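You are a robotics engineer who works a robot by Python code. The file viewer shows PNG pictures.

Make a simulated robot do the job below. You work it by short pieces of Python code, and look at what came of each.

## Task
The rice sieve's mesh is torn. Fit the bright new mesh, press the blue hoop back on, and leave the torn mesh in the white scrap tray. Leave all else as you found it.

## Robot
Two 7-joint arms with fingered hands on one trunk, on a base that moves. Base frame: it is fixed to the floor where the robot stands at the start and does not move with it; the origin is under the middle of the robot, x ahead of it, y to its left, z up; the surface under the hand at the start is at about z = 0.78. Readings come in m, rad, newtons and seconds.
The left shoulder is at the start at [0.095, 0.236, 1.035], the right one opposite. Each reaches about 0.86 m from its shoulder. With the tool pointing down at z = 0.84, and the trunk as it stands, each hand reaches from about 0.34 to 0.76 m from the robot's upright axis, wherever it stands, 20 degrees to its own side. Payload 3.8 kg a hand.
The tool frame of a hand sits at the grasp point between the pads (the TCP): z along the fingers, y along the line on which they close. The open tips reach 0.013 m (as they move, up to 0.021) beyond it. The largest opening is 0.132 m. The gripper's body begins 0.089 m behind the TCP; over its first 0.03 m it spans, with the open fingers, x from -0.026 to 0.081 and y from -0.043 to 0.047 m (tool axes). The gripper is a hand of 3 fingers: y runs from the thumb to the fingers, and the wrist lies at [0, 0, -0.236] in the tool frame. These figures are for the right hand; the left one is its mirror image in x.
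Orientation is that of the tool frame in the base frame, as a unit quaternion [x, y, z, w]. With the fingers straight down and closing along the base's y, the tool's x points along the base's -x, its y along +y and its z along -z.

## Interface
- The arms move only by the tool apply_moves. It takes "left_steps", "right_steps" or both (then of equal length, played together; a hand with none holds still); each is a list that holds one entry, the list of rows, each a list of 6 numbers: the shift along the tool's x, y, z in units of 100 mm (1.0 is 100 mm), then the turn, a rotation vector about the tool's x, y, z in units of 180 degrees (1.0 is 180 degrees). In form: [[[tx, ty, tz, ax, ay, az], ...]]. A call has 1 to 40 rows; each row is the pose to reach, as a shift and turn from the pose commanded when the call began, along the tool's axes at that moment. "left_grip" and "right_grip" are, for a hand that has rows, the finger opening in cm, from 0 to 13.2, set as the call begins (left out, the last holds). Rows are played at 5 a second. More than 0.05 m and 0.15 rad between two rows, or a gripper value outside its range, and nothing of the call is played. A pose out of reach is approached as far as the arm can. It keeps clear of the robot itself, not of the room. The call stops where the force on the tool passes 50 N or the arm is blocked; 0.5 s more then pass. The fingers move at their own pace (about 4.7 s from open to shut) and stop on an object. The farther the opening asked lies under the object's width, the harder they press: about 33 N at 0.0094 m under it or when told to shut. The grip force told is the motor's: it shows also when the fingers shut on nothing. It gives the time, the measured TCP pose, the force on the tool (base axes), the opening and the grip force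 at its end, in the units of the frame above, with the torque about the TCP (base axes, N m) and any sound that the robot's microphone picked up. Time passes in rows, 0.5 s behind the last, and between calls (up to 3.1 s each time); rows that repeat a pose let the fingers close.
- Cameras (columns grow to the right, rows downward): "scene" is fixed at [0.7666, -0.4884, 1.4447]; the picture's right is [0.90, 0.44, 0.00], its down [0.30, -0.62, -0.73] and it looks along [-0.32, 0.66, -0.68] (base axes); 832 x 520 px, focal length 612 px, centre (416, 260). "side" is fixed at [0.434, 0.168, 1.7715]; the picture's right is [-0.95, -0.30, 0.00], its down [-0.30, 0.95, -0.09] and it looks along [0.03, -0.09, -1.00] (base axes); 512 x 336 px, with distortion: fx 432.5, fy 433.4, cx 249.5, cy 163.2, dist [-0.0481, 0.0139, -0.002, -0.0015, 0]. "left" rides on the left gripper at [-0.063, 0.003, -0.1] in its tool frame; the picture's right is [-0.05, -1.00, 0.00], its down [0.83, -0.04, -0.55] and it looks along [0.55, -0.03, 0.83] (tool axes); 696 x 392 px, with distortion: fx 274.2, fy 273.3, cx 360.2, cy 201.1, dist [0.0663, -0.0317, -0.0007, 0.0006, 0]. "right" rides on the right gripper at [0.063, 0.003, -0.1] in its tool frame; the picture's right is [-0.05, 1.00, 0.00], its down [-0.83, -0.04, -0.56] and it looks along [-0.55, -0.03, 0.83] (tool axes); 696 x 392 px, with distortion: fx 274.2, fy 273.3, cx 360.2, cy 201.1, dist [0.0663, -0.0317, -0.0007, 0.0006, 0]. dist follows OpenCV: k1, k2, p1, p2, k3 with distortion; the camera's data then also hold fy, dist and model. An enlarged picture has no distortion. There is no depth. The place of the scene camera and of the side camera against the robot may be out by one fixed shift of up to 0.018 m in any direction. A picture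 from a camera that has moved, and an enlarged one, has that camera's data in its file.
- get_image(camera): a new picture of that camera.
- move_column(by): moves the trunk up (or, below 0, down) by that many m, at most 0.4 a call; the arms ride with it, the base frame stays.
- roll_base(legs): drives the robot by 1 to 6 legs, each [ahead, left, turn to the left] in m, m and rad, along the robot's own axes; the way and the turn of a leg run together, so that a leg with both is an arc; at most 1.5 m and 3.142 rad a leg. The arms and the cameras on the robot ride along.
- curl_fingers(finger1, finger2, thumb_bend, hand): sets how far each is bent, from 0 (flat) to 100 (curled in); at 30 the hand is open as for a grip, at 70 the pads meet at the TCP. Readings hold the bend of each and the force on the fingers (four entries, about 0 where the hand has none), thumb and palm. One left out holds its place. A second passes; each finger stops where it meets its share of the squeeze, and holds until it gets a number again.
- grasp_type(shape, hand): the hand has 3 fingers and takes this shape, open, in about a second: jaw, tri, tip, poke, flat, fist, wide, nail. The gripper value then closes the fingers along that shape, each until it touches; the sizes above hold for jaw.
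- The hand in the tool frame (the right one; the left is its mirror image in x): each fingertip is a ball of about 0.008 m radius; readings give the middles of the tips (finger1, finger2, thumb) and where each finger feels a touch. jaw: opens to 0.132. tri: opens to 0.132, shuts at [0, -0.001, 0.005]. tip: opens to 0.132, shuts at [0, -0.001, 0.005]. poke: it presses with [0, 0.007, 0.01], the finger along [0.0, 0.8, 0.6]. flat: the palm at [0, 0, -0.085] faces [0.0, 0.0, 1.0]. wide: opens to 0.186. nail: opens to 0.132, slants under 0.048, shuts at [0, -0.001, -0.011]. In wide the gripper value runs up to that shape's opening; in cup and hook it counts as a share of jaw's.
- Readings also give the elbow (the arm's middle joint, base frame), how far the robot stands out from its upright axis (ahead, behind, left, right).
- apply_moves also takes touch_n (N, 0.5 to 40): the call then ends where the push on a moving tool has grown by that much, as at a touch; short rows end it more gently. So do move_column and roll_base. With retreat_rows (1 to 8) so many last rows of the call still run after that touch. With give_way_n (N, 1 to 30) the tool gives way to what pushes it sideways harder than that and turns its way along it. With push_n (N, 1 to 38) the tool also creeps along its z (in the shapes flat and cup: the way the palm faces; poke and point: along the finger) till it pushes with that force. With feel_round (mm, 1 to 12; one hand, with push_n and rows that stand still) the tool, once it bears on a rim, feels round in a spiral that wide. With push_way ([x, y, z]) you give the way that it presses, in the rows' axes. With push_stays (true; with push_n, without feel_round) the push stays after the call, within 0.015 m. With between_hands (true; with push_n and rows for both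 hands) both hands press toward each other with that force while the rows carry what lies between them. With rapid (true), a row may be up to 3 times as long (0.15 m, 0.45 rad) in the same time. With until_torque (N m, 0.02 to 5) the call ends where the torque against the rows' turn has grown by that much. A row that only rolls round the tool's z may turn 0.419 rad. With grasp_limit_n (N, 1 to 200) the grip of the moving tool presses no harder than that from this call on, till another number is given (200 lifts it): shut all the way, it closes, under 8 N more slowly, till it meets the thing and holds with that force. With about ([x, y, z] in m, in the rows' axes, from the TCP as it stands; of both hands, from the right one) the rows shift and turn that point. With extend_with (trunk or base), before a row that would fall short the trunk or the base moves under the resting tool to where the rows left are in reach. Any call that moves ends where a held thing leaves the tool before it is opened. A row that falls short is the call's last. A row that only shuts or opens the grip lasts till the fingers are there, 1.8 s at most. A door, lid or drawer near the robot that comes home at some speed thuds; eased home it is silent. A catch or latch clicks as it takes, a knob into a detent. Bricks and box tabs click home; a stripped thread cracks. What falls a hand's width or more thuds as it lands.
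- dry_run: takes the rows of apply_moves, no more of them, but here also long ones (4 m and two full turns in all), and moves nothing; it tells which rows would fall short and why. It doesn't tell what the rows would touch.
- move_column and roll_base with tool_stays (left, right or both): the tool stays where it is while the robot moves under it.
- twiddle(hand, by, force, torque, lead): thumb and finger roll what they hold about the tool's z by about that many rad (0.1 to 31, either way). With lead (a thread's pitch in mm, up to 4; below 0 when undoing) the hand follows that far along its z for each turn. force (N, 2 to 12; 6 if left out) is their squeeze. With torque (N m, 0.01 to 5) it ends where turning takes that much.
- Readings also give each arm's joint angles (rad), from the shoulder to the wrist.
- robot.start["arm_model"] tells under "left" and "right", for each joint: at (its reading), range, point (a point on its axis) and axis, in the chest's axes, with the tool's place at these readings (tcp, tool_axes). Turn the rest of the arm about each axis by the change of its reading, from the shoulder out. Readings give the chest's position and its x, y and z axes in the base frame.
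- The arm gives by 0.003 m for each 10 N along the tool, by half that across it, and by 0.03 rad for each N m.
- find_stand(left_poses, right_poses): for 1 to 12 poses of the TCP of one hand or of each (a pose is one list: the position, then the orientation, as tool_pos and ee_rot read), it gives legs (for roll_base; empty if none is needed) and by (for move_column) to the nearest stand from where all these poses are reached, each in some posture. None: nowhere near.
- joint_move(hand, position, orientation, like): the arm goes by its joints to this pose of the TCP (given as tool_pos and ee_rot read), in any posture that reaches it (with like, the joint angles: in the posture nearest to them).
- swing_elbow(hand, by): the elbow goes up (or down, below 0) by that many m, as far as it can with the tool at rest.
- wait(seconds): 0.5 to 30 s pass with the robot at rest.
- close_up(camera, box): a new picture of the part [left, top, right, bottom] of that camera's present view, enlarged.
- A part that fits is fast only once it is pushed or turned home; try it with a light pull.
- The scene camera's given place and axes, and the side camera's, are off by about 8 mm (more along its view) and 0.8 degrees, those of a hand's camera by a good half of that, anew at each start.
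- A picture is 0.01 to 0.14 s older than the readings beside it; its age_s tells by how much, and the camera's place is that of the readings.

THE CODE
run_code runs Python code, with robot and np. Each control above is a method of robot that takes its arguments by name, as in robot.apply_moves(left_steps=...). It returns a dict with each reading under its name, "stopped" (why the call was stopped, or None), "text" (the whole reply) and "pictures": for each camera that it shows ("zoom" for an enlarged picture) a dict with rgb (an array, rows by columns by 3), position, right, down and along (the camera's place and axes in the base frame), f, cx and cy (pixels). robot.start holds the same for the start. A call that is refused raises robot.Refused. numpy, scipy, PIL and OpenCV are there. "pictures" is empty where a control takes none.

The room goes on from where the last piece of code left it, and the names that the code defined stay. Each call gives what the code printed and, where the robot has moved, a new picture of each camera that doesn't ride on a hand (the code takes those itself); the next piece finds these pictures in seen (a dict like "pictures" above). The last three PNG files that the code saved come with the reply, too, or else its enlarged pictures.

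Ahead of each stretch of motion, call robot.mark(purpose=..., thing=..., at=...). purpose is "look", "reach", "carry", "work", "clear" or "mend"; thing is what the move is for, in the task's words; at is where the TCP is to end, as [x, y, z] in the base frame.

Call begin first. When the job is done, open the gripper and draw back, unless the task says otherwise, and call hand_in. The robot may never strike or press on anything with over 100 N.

Request:
begin()

```text
The code runs in /workdir/runs/start0.
t: 0.0
left_tool_pos: [0.4242, 0.3859, 1.0175]
left_ee_rot: [0.0, 1.0, 0.0, 0.001]
left_contact_force: [0.2, 0.1, 0.0]
left_torque: [0.01, -0.06, 0.0]
left_gripper_width: 0.132
left_finger_force: 0.1
left_shape: jaw
left_bend: [30.0, 30.0, 30.0]
left_finger forces: [0.0, 0.0, 0.0, 0.1, 0.0, 0.0]
left_fingertips: [[-0.0114, 0.074, 0.0046], [0.0113, 0.0735, 0.005], [0.0006, -0.0752, 0.0046]]
left_joint angles: [1.716, 1.754, -0.606, 1.841, -1.19, 2.011, -0.892]
left_elbow: [0.2011, 0.531, 1.1183]
right_tool_pos: [0.3703, -0.0435, 1.0198]
right_ee_rot: [0.001, 1.0, 0.0, 0.0]
right_contact_force: [-1.4, 0.5, 0.2]
right_torque: [-0.01, 0.04, 0.0]
right_gripper_width: 0.132
right_finger_force: 0.1
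right_shape: jaw
right_bend: [30.0, 30.0, 30.0]
right_finger forces: [0.0, 0.1, 0.1, 0.0, 0.1, 0.1]
right_fingertips: [[0.0112, 0.0736, 0.0054], [-0.0122, 0.0739, 0.0042], [0.0002, -0.0743, 0.0039]]
right_joint angles: [2.238, 0.838, -0.869, 1.965, 2.019, -1.951, 0.199]
right_elbow: [0.3946, -0.316, 1.1344]
trunk travel left (down, up): [-0.336, 0.145]
robot x, y, heading: [-0.0001, 0.0012, -0.001]
stands out: [0.512, 0.28, 0.598, 0.383]
chest position: [0.0481, 0.0002, 1.0354]
chest axes: [[0.8647, 0.0, -0.5023], [0.0, 1.0, 0.0], [0.5023, 0.0, 0.8647]]
at 0 s; pictures: scene, side
```

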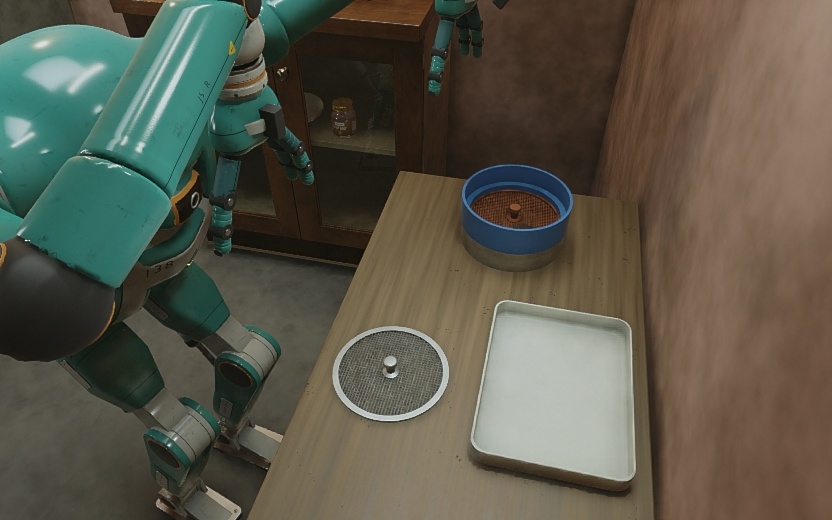

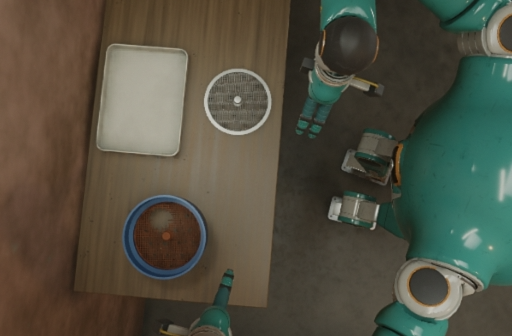

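```python
from PIL import Image
import cv2
print(robot.start.keys())
for k,v in robot.start['pictures'].items():
    print(k,{a:b for a,b in v.items() if a!='rgb'})
z1=robot.close_up(camera='scene',box=[440,150,600,280])
z2=robot.close_up(camera='side',box=[110,185,222,290])
z3=robot.close_up(camera='scene',box=[320,310,470,430])
for z in (z1,z2,z3):
    print({a:b for a,b in z['pictures']['zoom'].items() if a!='rgb'}, z['pictures']['zoom']['rgb'].shape)
print(robot.start['arm_model'])
```

```text
dict_keys(['stopped', 'text', 't', 'left_tool_pos', 'left_ee_rot', 'left_contact_force', 'left_torque', 'left_gripper_width', 'left_finger_force', 'left_shape', 'left_bend', 'left_finger forces', 'left_fingertips', 'left_joint angles', 'left_elbow', 'right_tool_pos', 'right_ee_rot', 'right_contact_force', 'right_torque', 'right_gripper_width', 'right_finger_force', 'right_shape', 'right_bend', 'right_finger forces', 'right_fingertips', 'right_joint angles', 'right_elbow', 'trunk travel left (down, up)', 'robot x, y, heading', 'stands out', 'chest position', 'chest axes', 'pictures', 'arm_model'])
scene {'position': array([ 0.7666, -0.4884,  1.4447]), 'right': array([0.8993, 0.4373, 0.    ]), 'down': array([ 0.2993, -0.6154, -0.7292]), 'along': array([-0.3189,  0.6558, -0.6843]), 'f': 612.0, 'cx': 416.0, 'cy': 260.0, 'age_s': 0.019}
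right {'position': array([ 0.3066, -0.0404,  1.1211]), 'right': array([0.0537, 0.9986, 0.0013]), 'down': array([ 0.83  , -0.0454,  0.556 ]), 'along': array([ 0.5552, -0.0288, -0.8312]), 'f': 274.2, 'cx': 360.2, 'cy': 201.1, 'fy': 273.3, 'dist': array([ 0.0663, -0.0317, -0.0007,  0.0006,  0.    ]), 'model': 'radial', 'age_s': 0.047}
left {'position': array([0.4882, 0.3881, 1.1165]), 'right': array([ 5.330e-02, -9.986e-01, -6.000e-04]), 'down': array([-0.8299, -0.0446,  0.5562]), 'along': array([-0.5554, -0.0292, -0.8311]), 'f': 274.2, 'cx': 360.2, 'cy': 201.1, 'fy': 273.3, 'dist': array([ 0.0663, -0.0317, -0.0007,  0.0006,  0.    ]), 'model': 'radial', 'age_s': 0.045}
side {'position': array([0.434 , 0.168 , 1.7715]), 'right': array([-0.9536, -0.3011,  0.    ]), 'down': array([-0.2998,  0.9496, -0.0916]), 'along': array([ 0.0276, -0.0874, -0.9958]), 'f': 432.5, 'cx': 249.5, 'cy': 163.2, 'fy': 433.4, 'dist': array([-0.0481,  0.0139, -0.002 , -0.0015,  0.    ]), 'model': 'radial', 'age_s': 0.033}
{'position': array([ 0.7666, -0.4884,  1.4447]), 'right': array([0.8993, 0.4373, 0.    ]), 'down': array([ 0.2993, -0.6154, -0.7292]), 'along': array([-0.3189,  0.6558, -0.6843]), 'f': 2448.1, 'cx': 0.0, 'cy': 440.0, 'age_s': 0.019} (520, 832, 3)
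{'position': array([0.434 , 0.168 , 1.7715]), 'right': array([-0.9536, -0.3011,  0.    ]), 'down': array([-0.2998,  0.9496, -0.0916]), 'along': array([ 0.0276, -0.0874, -0.9958]), 'f': 1356.9, 'cx': 519.6, 'cy': -68.3, 'age_s': 0.033} (333, 512, 3)
{'position': array([ 0.7666, -0.4884,  1.4447]), 'right': array([0.8993, 0.4373, 0.    ]), 'down': array([ 0.2993, -0.6154, -0.7292]), 'along': array([-0.3189,  0.6558, -0.6843]), 'f': 2652.1, 'cx': 507.0, 'cy': -216.7, 'age_s': 0.019} (520, 832, 3)
{'left': {'at': [1.71496, 1.75406, -0.60633, 1.84167, -1.19101, 2.00992, -0.89134], 'range': [[-1.15192, 2.96706], [-0.40143, 2.56563], [-2.56563, 2.56563], [0.03491, 2.51327], [-2.86234, 2.86234], [-2.00713, 2.00713], [-3.00197, 3.00197]], 'point': [[0.02, 0.1739, 0.0], [0.0402, 0.236, 0.0223], [0.0513, 0.3273, 0.0522], [0.0904, 0.5306, 0.1468], [0.1349, 0.5008, 0.2309], [0.2148, 0.3858, 0.3769], [0.2425, 0.3858, 0.3294]], 'axis': [[0.0, -0.9553, -0.2955], [-0.1436, -0.2925, 0.9454], [-0.1153, -0.9439, -0.3095], [0.8895, 0.0406, -0.4552], [-0.3952, 0.5684, -0.7216], [0.5428, 0.7782, 0.3157], [-0.5027, -0.0001, 0.8645]], 'slides': [False, False, False, False, False, False, False], 'tcp': [0.3337, 0.3858, 0.1726], 'tool_axes': [[-0.8645, -0.0005, -0.5027], [-0.0005, 1.0, -0.0002], [0.5027, 0.0001, -0.8645]]}, 'right': {'at': [2.23664, 0.83863, -0.86848, 1.96524, 2.02004, -1.95058, 0.19827], 'range': [[-1.15192, 2.96706], [-0.40143, 2.56563], [-2.56563, 2.56563], [0.03491, 2.51327], [-2.86234, 2.86234], [-2.00713, 2.00713], [-3.00197, 3.00197]], 'point': [[0.02, -0.1739, 0.0], [0.036, -0.2332, 0.0315], [0.1013, -0.2654, 0.0952], [0.251, -0.3155, 0.2592], [0.2357, -0.2283, 0.305], [0.1662, -0.044, 0.3515], [0.1938, -0.044, 0.3039]], 'axis': [[0.0, -0.9553, 0.2955], [0.6178, -0.2324, -0.7513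], [0.6751, -0.3333, 0.6582], [-0.7321, -0.4128, 0.5418], [-0.3435, 0.9106, 0.2297], [0.8478, 0.1955, 0.4929], [0.5025, 0.0005, -0.8646]], 'slides': [False, False, False, False, False, False, False], 'tcp': [0.2849, -0.0439, 0.1471], 'tool_axes': [[-0.8646, 0.0016, -0.5025], [0.0011, 1.0, 0.0012], [0.5025, 0.0005, -0.8646]]}}
at 0 s; pictures: 002_zoom.png, 003_zoom.png, 004_zoom.png
```

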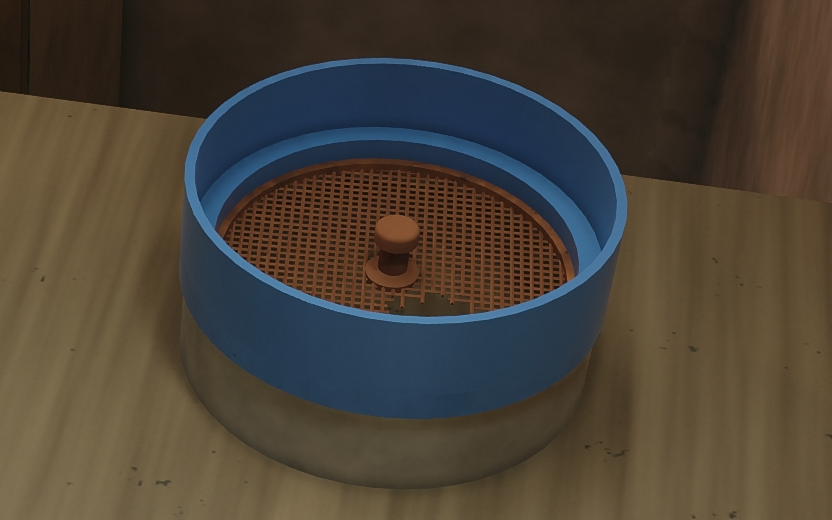

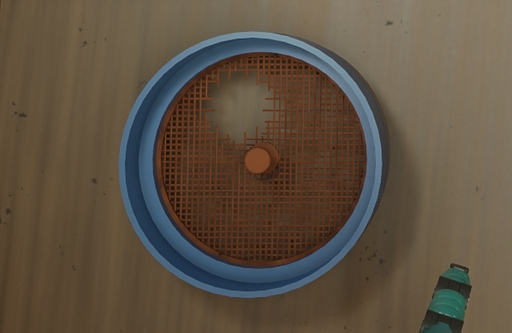

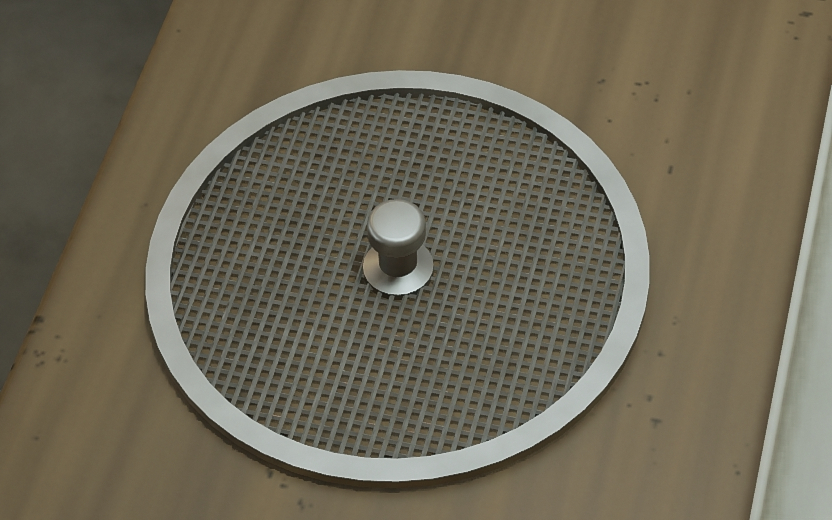

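```python
P0=robot.start['pictures']
Z={'sieve_scene':z1['pictures']['zoom'],'sieve_side':z2['pictures']['zoom'],'mesh_scene':z3['pictures']['zoom']}
def save(p,name,s=1):
    im=Image.fromarray(p['rgb'] if isinstance(p,dict) else p)
    if s!=1: im=im.resize((int(im.width*s),int(im.height*s)),Image.LANCZOS)
    im.save(name)
r=robot.get_image(camera='right')['pictures']['right']; l=robot.get_image(camera='left')['pictures']['left']
save(r,'r.png',1.6); save(l,'l.png',1.6)
Z['table_side']=robot.close_up(camera='side',box=[50,0,330,320])['pictures']['zoom']
save(Z['table_side'],'t.png',2.4)
```

```text
at 0 s; pictures: r.png, l.png, t.png
```

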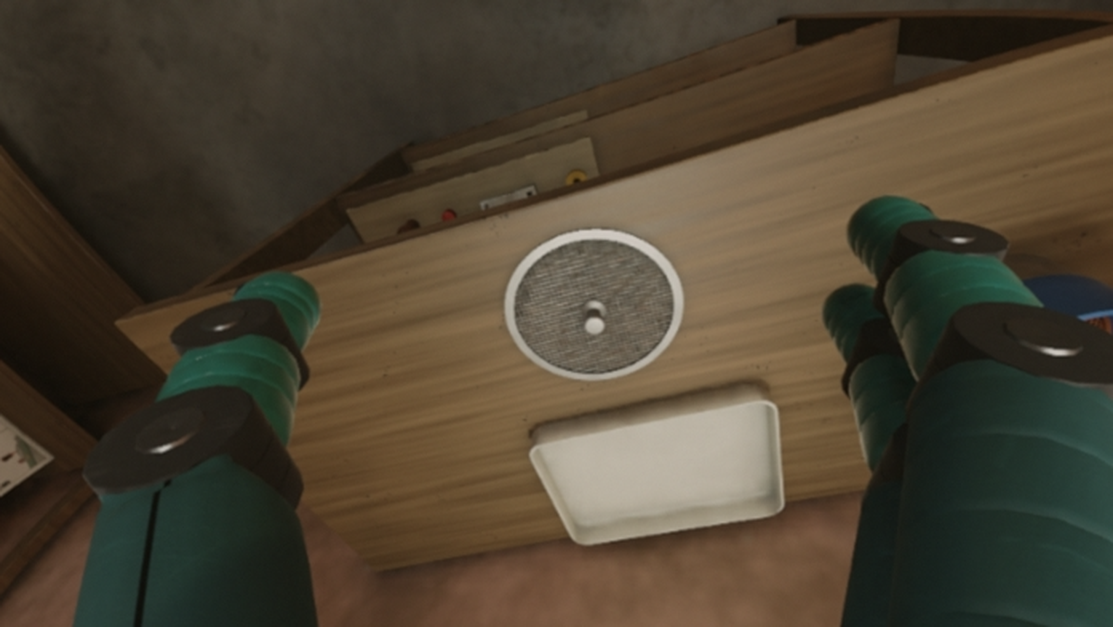

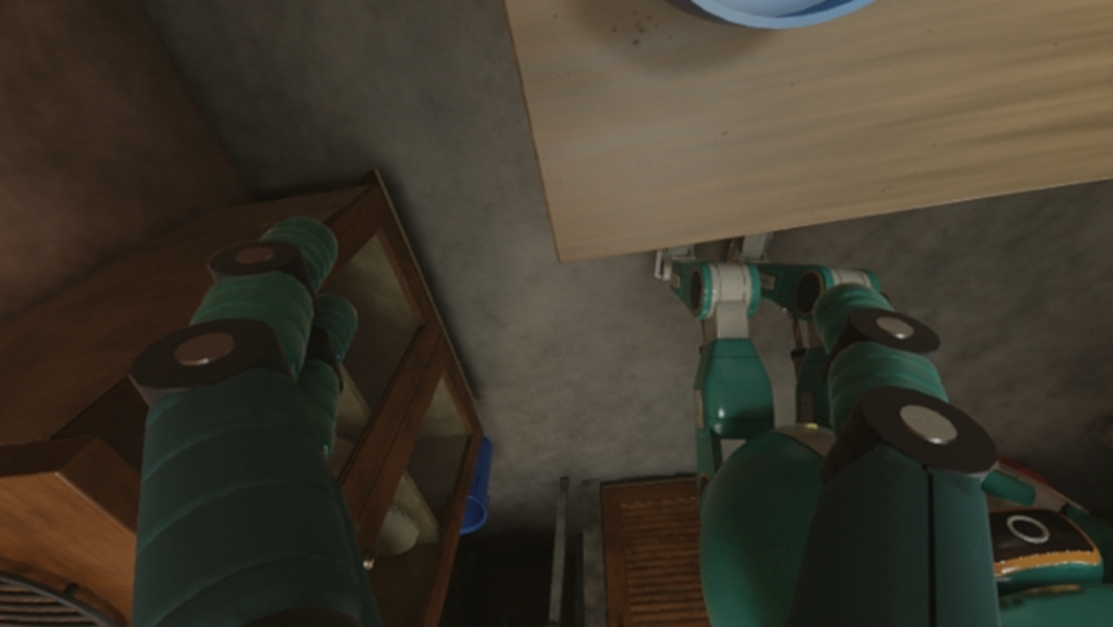

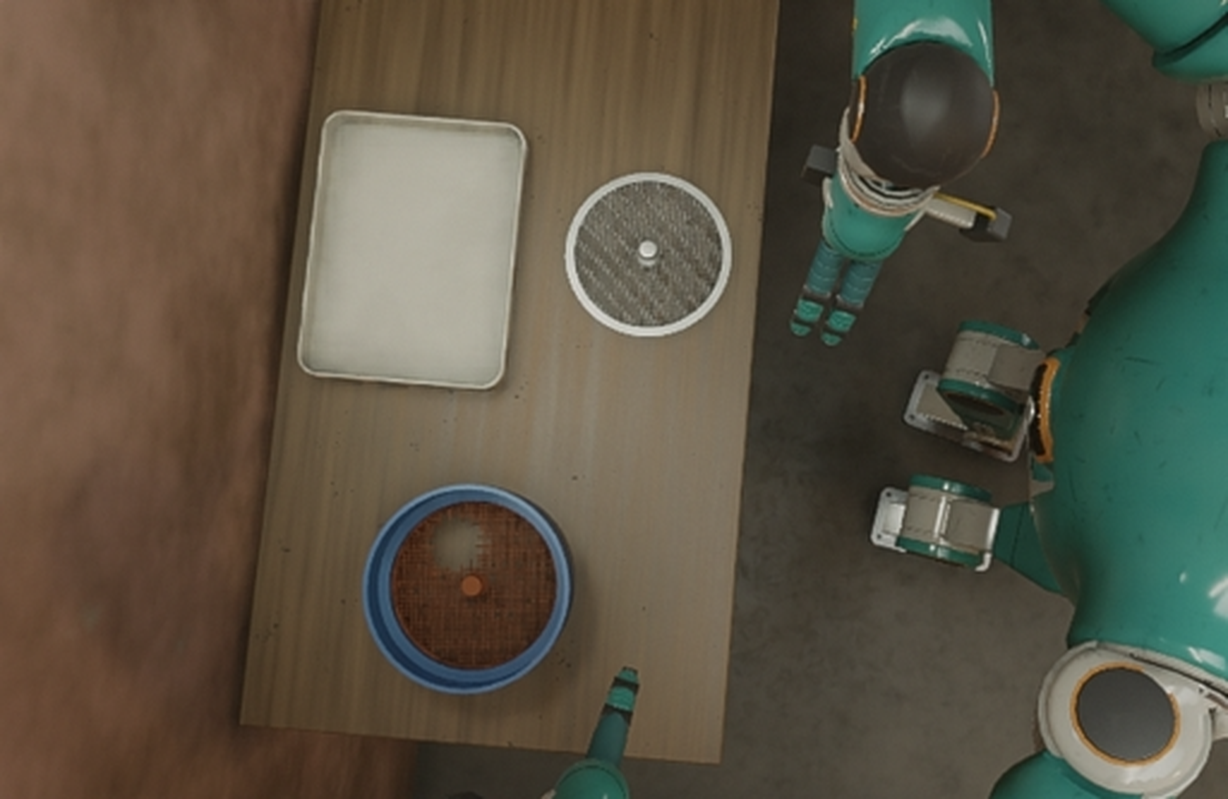

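```python
from scipy.spatial.transform import Rotation as Rot
from scipy.optimize import least_squares
np.set_printoptions(precision=4,suppress=True,linewidth=160)
def Kof(p): return np.array([[p['f'],0,p['cx']],[0,p.get('fy',p['f']),p['cy']],[0,0,1.]])
def Rof(p): return np.stack([p['right'],p['down'],p['along']],1).astype(float)
def ray(p,uv):
    uv=np.array(uv,float).reshape(-1,1,2)
    d=p.get('dist',None)
    n=cv2.undistortPoints(uv,Kof(p),np.array(d,float) if d is not None else None).reshape(-1,2)
    v=np.c_[n,np.ones(len(n))]@Rof(p).T
    return v/np.linalg.norm(v,axis=1,keepdims=True)
def proj(p,X):
    X=np.array(X,float).reshape(-1,3)
    c=(X-p['position'])@Rof(p)
    d=p.get('dist',None)
    uv,_=cv2.projectPoints(c,np.zeros(3),np.zeros(3),Kof(p),np.array(d,float) if d is not None else np.zeros(5))
    return uv.reshape(-1,2)
def onz(p,uv,z):
    v=ray(p,uv); o=np.array(p['position'])
    return o+v*((z-o[2])/v[:,2:3])
def tri(obs):
    A=np.zeros((3,3));b=np.zeros(3)
    for p,uv in obs:
        v=ray(p,uv)[0];M=np.eye(3)-np.outer(v,v);A+=M;b+=M@p['position']
    X=np.linalg.solve(A,b)
    return X,[float(np.linalg.norm(np.cross(X-p['position'],ray(p,uv)[0]))) for p,uv in obs]
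Z['mesh_side']=robot.close_up(camera='side',box=[195,62,281,142])['pictures']['zoom']
Z['mesh_right']=robot.close_up(camera='right',box=[305,135,437,245])['pictures']['zoom']
Z['sieve_left']=robot.close_up(camera='left',box=[380,0,580,110])['pictures']['zoom']
save(Z['mesh_side'],'a.png',2);save(Z['mesh_right'],'b.png',2);save(Z['sieve_side'],'c.png',2)
print(tri([(Z['sieve_scene'],(397,227)),(Z['sieve_side'],(258,160))]))
```

```text
(array([0.5765, 0.2861, 0.8322]), [0.007535808512651996, 0.007535808512652139])
at 0 s; pictures: a.png, b.png, c.png
```

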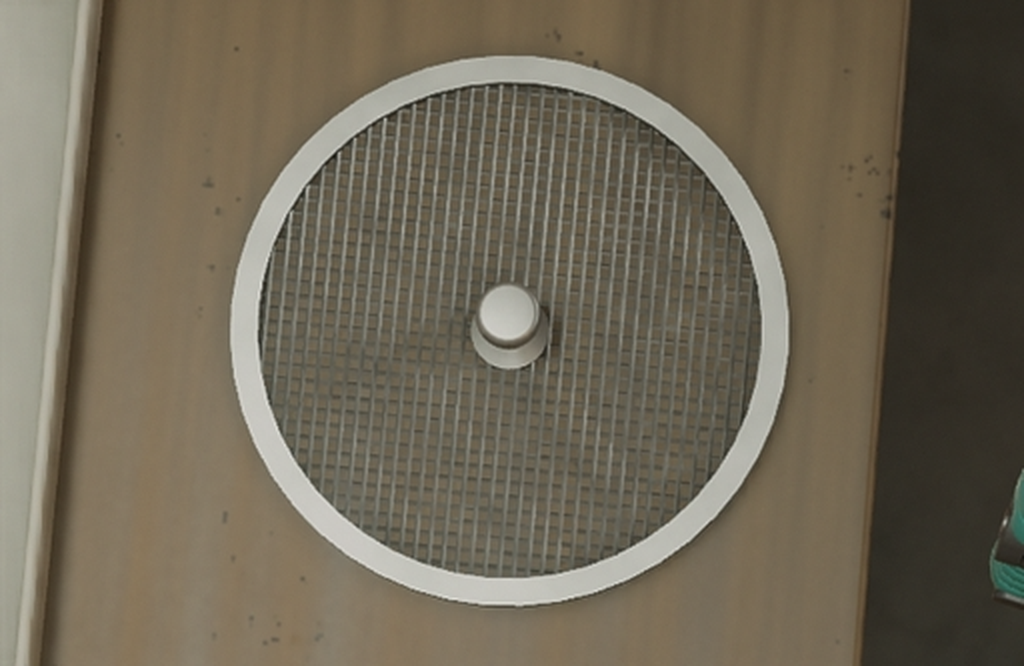

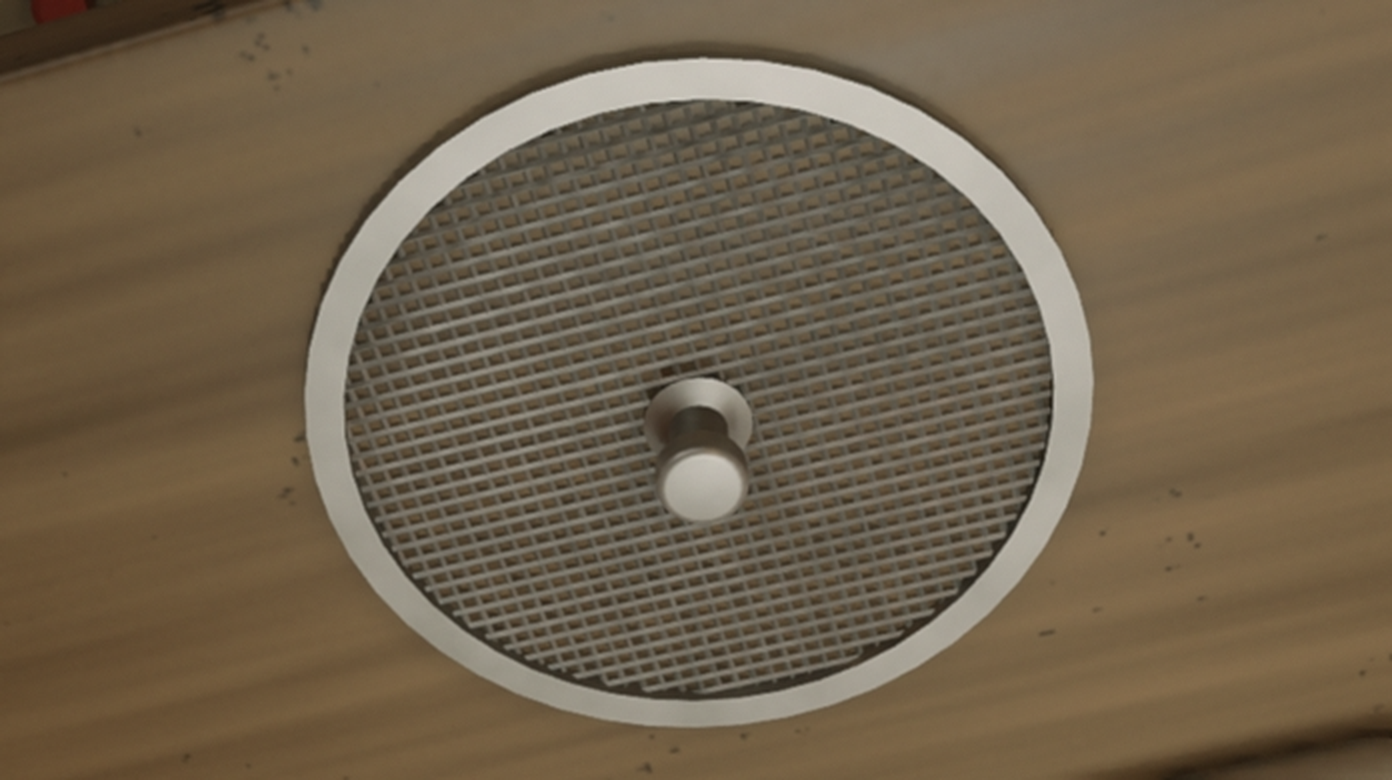

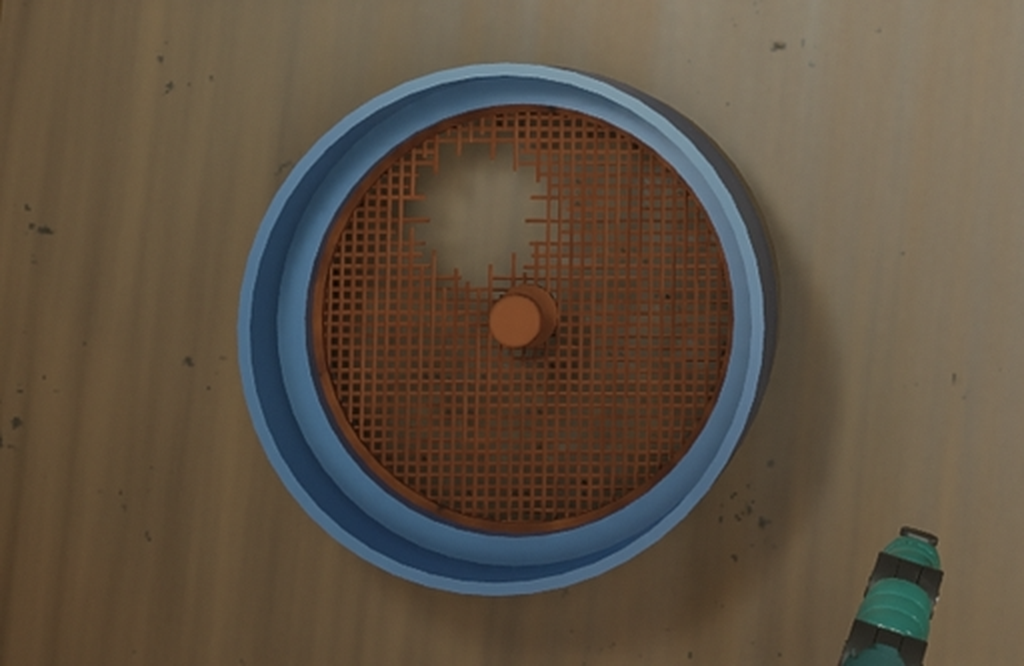

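```python
S=robot.start
def pose(s,h): return np.array(s[h+'_tool_pos']),Rot.from_quat(s[h+'_ee_rot'])
def tips(s,h):
    p,R=pose(s,h); return p+R.apply(np.array(s[h+'_fingertips']))
TR=tips(S,'right');TL=tips(S,'left');print(TR,TL)
for c in ('scene','side'): print(c,proj(P0[c],TR),proj(P0[c],TL))
def over(p,X,name,s=1,rad=0.008):
    im=np.ascontiguousarray(cv2.resize(p['rgb'],None,fx=s,fy=s,interpolation=cv2.INTER_CUBIC))
    for x in np.array(X).reshape(-1,3):
        uv=(proj(p,x)[0]+.5)*s-.5; r=p['f']*rad/np.dot(x-p['position'],p['along'])*s
        if abs(uv).max()<5000 and r>0: cv2.circle(im,(int(round(uv[0])),int(round(uv[1]))),int(round(r)),(255,0,0),1)
    if name: Image.fromarray(im).save(name)
    return im
Z['tr_scene']=robot.close_up(camera='scene',box=[180,160,340,260])['pictures']['zoom']
Z['tl_scene']=robot.close_up(camera='scene',box=[390,15,530,102])['pictures']['zoom']
Z['tr_side']=robot.close_up(camera='side',box=[270,100,355,156])['pictures']['zoom']
over(Z['tr_scene'],TR,'a.png',1.5);over(Z['tl_scene'],TL,'b.png',1.5);over(Z['tr_side'],TR,'c.png',2)
```

```text
[[ 0.3592  0.0301  1.0144]
 [ 0.3826  0.0304  1.0156]
 [ 0.37   -0.1178  1.0159]] [[0.4356 0.4599 1.0129]
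 [0.4129 0.4594 1.0125]
 [0.4236 0.3107 1.0129]]
scene [[304.2472 158.1253]
 [320.1665 161.8652]
 [236.3189 228.5179]] [[486.0189  39.95  ]
 [473.271   37.8309]
 [443.0088  75.8199]]
side [[313.2578 140.9885]
 [300.6639 137.0625]
 [331.1603  61.2777]] [[197.0074 366.0246]
 [209.7634 369.7551]
 [230.2875 284.0005]]
at 0 s; pictures: a.png, b.png, c.png
```

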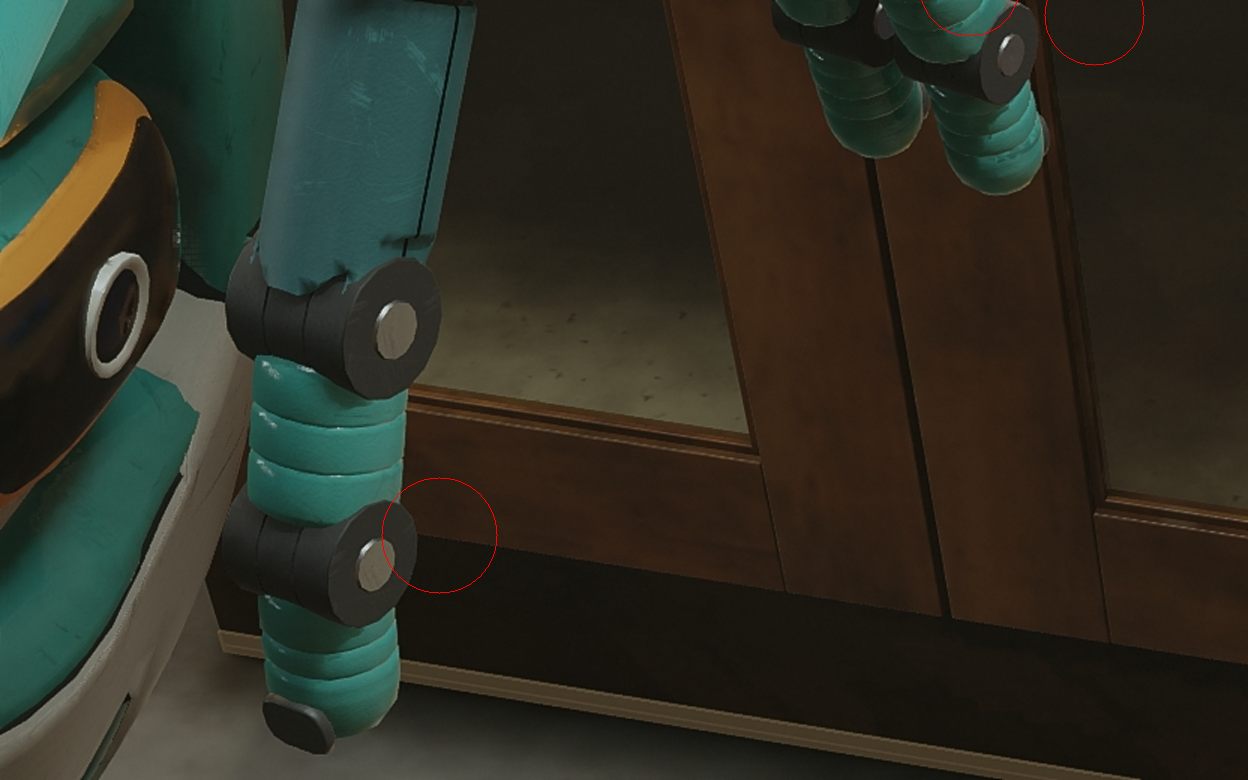

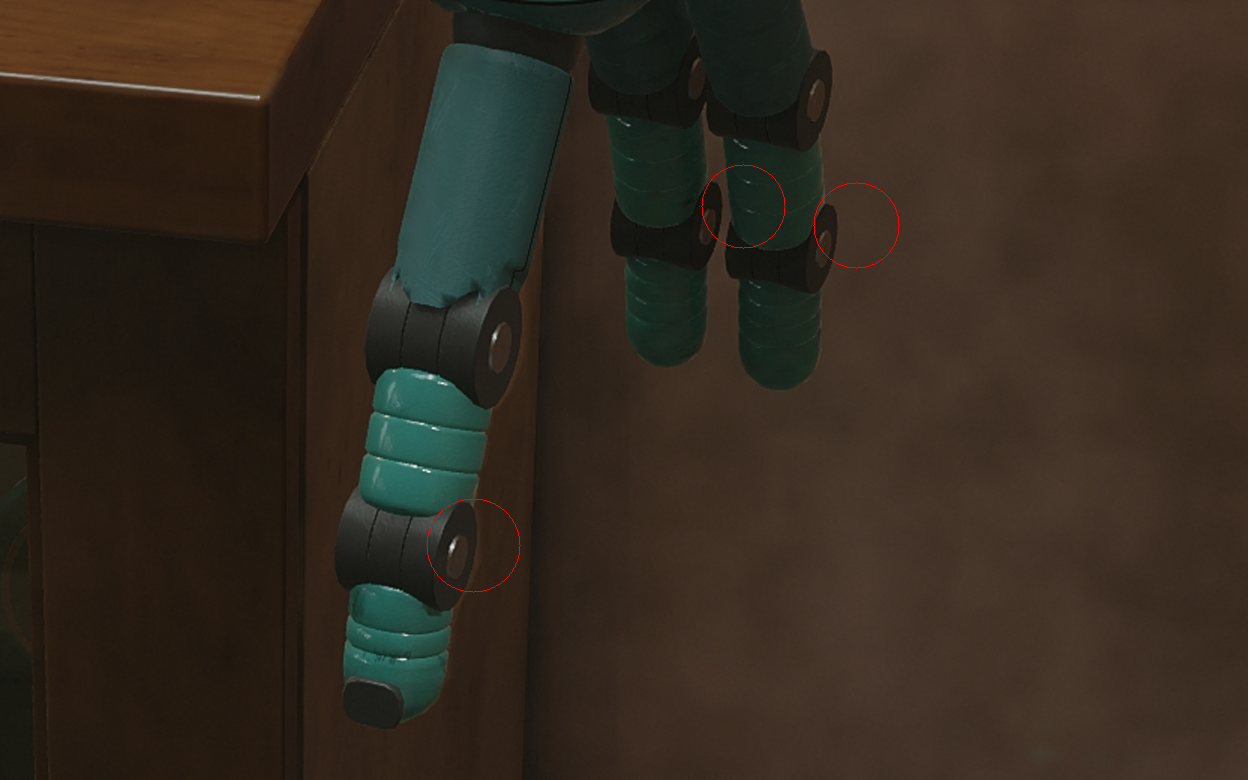

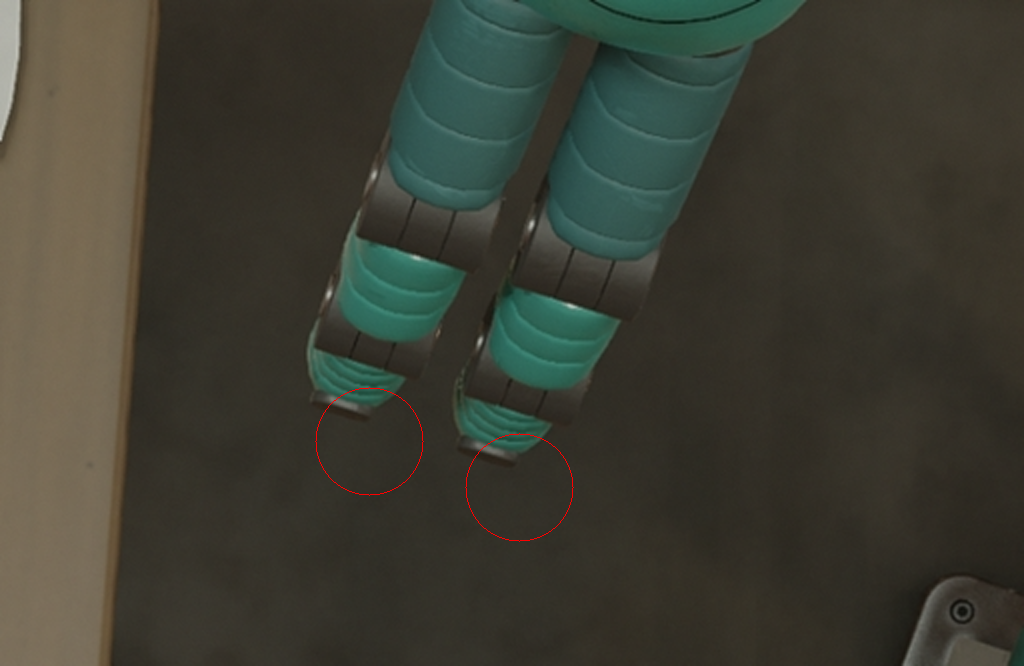

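```python
def tiles(cam,boxes): return [robot.close_up(camera=cam,box=[int(v) for v in b])['pictures']['zoom'] for b in boxes]
def grid(x0,y0,x1,y1,w,h):
    xs=np.linspace(x0,x1-w,int(np.ceil((x1-x0-w)/(w*0.85)))+1); ys=np.linspace(y0,y1-h,int(np.ceil((y1-y0-h)/(h*0.85)))+1)
    return [[x,y,x+w,y+h] for x in xs for y in ys]
T={}
T['scene']=tiles('scene',grid(250,155,670,520,240,150))
T['side']=tiles('side',grid(65,0,300,315,130,85))
T['right']=tiles('right',grid(190,20,696,365,200,112))
T['left']=tiles('left',grid(305,0,696,170,210,118))
print({k:len(v) for k,v in T.items()})
X0,X1,Y0,Y1,RES=0.28,0.88,-0.3,0.5,0.0007
def ortho(ts,z,fix=lambda p:p):
    xs=np.arange(X1,X0,-RES);ys=np.arange(Y1,Y0,-RES)
    G=np.stack(np.meshgrid(xs,ys,indexing='ij'),-1).reshape(-1,2);G=np.c_[G,np.full(len(G),z)]
    out=np.zeros((len(xs),len(ys),3),np.float32);W=np.zeros((len(xs),len(ys)),np.float32)
    for p in ts:
        p=fix(p);c=(G-p['position'])@Rof(p)
        u=(p['f']*c[:,0]/c[:,2]+p['cx']).reshape(W.shape).astype(np.float32);v=(p['f']*c[:,1]/c[:,2]+p['cy']).reshape(W.shape).astype(np.float32)
        H_,W_=p['rgb'].shape[:2]
        w=np.clip(np.minimum(np.minimum(u,W_-1-u),np.minimum(v,H_-1-v)),0,30)*(c[:,2].reshape(W.shape)>0)
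        out+=cv2.remap(p['rgb'],u,v,cv2.INTER_LINEAR)*w[...,None];W+=w
    return (out/np.maximum(W,1e-6)[...,None]).astype(np.uint8)
O={k:ortho(v,0.78) for k,v in T.items()}
save(O['scene'],'a.png');save(O['side'],'b.png');save(np.where(O['left'].sum(2,keepdims=True)>0,O['left'],O['right']),'c.png')
```

```text
{'scene': 6, 'side': 10, 'right': 12, 'left': 6}
at 0 s; pictures: a.png, b.png, c.png
```

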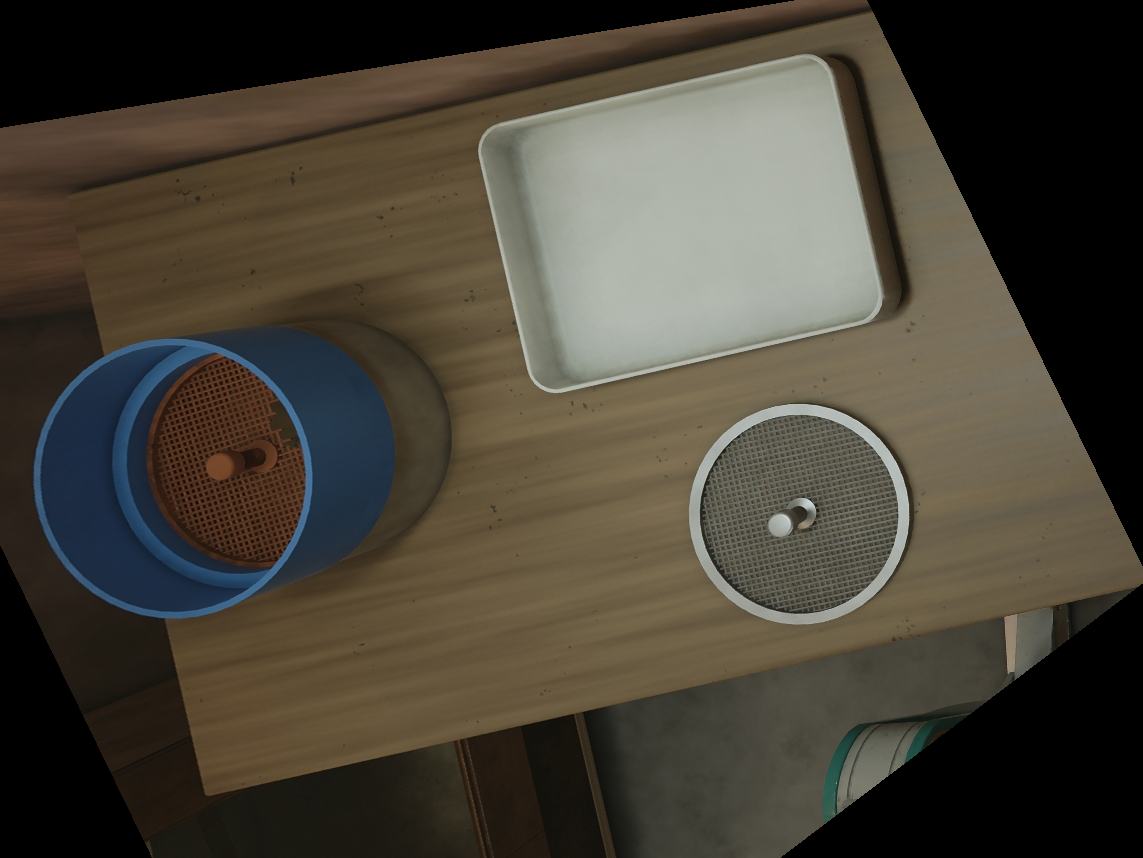

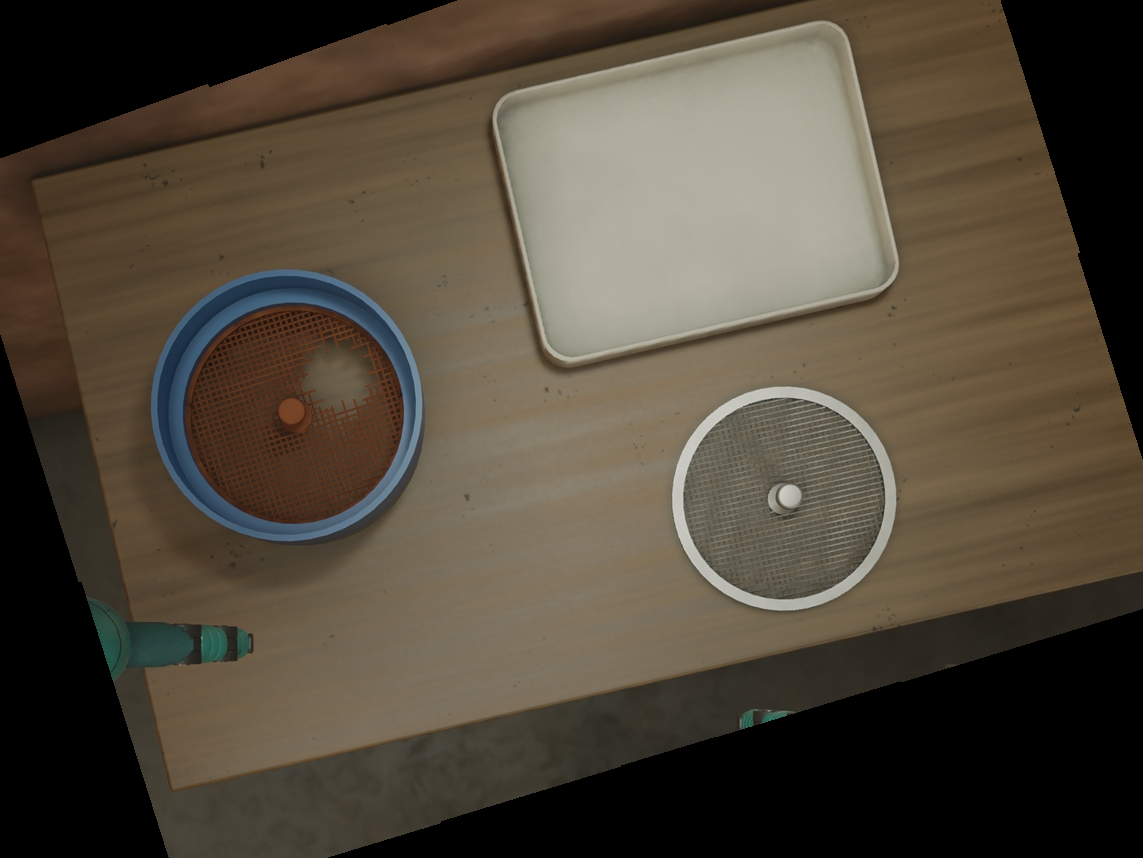

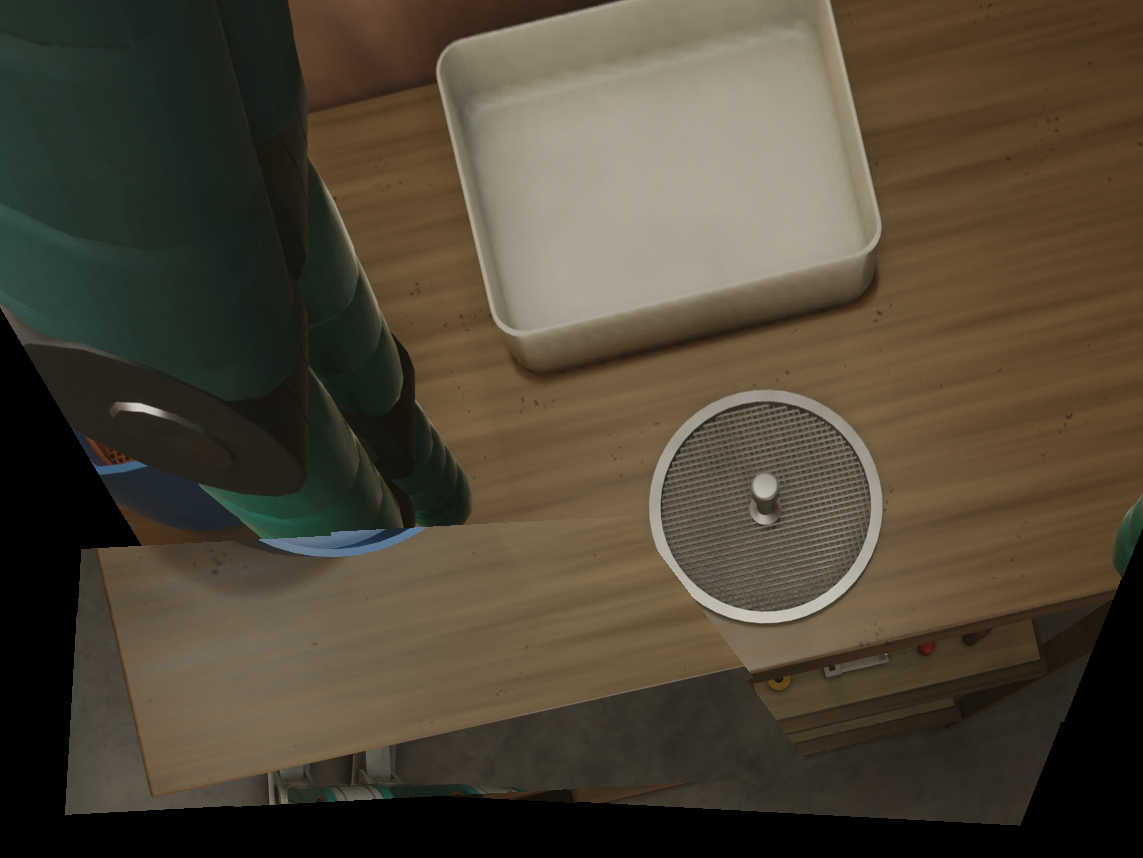

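```python
def hp(im):
    g=np.log(cv2.cvtColor(im,cv2.COLOR_RGB2GRAY).astype(np.float32)+5);return cv2.GaussianBlur(g,(0,0),1.0)-cv2.GaussianBlur(g,(0,0),4)
Hh={k:hp(v) for k,v in O.items()}
seeds=[{'side':(263,163),'scene':(293,179)},{'side':(165,182),'scene':(197,198)},{'side':(351,201),'scene':(380,217)},{'side':(222,257),'scene':(253,272)},
{'side':(442,281),'scene':(470,296),'right':(416,291)},{'side':(547,390),'scene':(572,404),'right':(522,401)},{'side':(467,497),'scene':(493,509)},
{'side':(893,311),'scene':(910,327),'right':(877,315)},{'side':(1076,411),'right':(1068,417)},{'side':(1020,159),'right':(1009,158)},
{'side':(232,562),'left':(215,569)},{'side':(331,636),'scene':(361,646),'left':(314,644)},{'side':(517,685),'scene':(542,693),'left':(499,692),'right':(492,698)},
{'side':(881,619),'scene':(900,629),'right':(867,634)},{'side':(636,450),'scene':(659,463),'right':(613,459)}]
def o2w(uv,z=0.78): return np.array([X1-uv[1]*RES,Y1-uv[0]*RES,z])
obs=[]  # (cam, pointid, nominal ray)
def nray(cam,uv):
    v=o2w(uv)-P0[cam]['position'];return v/np.linalg.norm(v)
for i,sd in enumerate(seeds):
    u,v=sd['side'];h=12;t=Hh['side'][v-h:v+h+1,u-h:u+h+1];obs.append(('side',i,nray('side',(u,v))))
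    for c in sd:
        if c=='side':continue
        a,b=sd[c];m=h+7;rr=cv2.matchTemplate(Hh[c][b-m:b+m+1,a-m:a+m+1],t,cv2.TM_CCOEFF_NORMED)
        r2=cv2.resize(rr,None,fx=8,fy=8,interpolation=cv2.INTER_CUBIC);j,k=np.unravel_index(r2.argmax(),r2.shape)
        uv=(a-7+(k+.5)/8-.5,b-7+(j+.5)/8-.5);print(i,c,np.round(uv,1),round(float(r2.max()),2))
        if r2.max()>0.6: obs.append((c,i,nray(c,uv)))
n=len(seeds)
for c,uv in {'side':(171.5,790),'scene':(206,796),'left':(152,797)}.items(): obs.append((c,n,nray(c,uv)))
n+=1
fix=[]
def dn(uv,s): return ((uv[0]+.5)/s-.5,(uv[1]+.5)/s-.5)
for X,uv in zip(TR,[(873,108),(994,143),(337,678)]): fix.append(('scene',X,ray(Z['tr_scene'],dn(uv,1.5))[0]))
for X,uv in zip(TL,[(780,347),(666,325),(395,674)]): fix.append(('scene',X,ray(Z['tl_scene'],dn(uv,1.5))[0]))
for X,uv in zip(TR[:2],[(506,402),(359,357)]): fix.append(('side',X,ray(Z['tr_side'],dn(uv,2))[0]))
fix.append(('side',TL[2],ray(Z['sieve_side'],dn((912,561),2))[0]))
free=[('scene',ray(Z['mesh_scene'],(396.5,221))[0]),('side',ray(Z['mesh_side'],dn((508.5,312),2))[0]),('right',ray(Z['mesh_right'],dn((702,486),2))[0])]
Z['tips_r']=robot.get_image(camera='right')['pictures']['right'];Z['tips_l']=robot.get_image(camera='left')['pictures']['left']
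over(Z['tips_r'],TR,'a.png',2);over(Z['tips_l'],TL,'b.png',2)
print(Z['tips_r']['position'],T['right'][0]['position'],P0['right']['position'],T['left'][0]['position'],P0['left']['position'])
```

```text
0 scene [293.4 178.8] 1.0
1 scene [197.4 197.4] 1.01
2 scene [379.8 216.7] 1.0
3 scene [253.3 271.4] 1.01
4 scene [469.3 295.7] 0.96
4 right [414.7 288.8] 0.95
5 scene [572.8 404.6] 0.39
5 right [523.1 400.6] 0.8
6 scene [493.7 508.3] 0.88
7 scene [911.6 326.7] 0.96
7 right [878.7 316.4] 0.97
8 right [1068.1  418.2] 0.99
9 right [1008.8  158.7] 0.99
10 left [214.3 569.6] 0.97
11 scene [360.8 644.4] 0.8
11 left [313.3 643.8] 0.98
12 scene [543.3 693.3] 0.81
12 left [499.2 693.4] 0.78
12 right [493.2 704.1] 0.84
13 scene [892.7 626.4] 0.56
13 right [867.9 634.9] 0.92
14 scene [659.7 462.9] 0.77
14 right [614.7 461.6] 0.79
[ 0.3066 -0.0404  1.1211] [ 0.3066 -0.0404  1.1211] [ 0.3066 -0.0404  1.1211] [0.4882 0.3881 1.1165] [0.4882 0.3881 1.1165]
at 0 s; pictures: a.png, b.png
```

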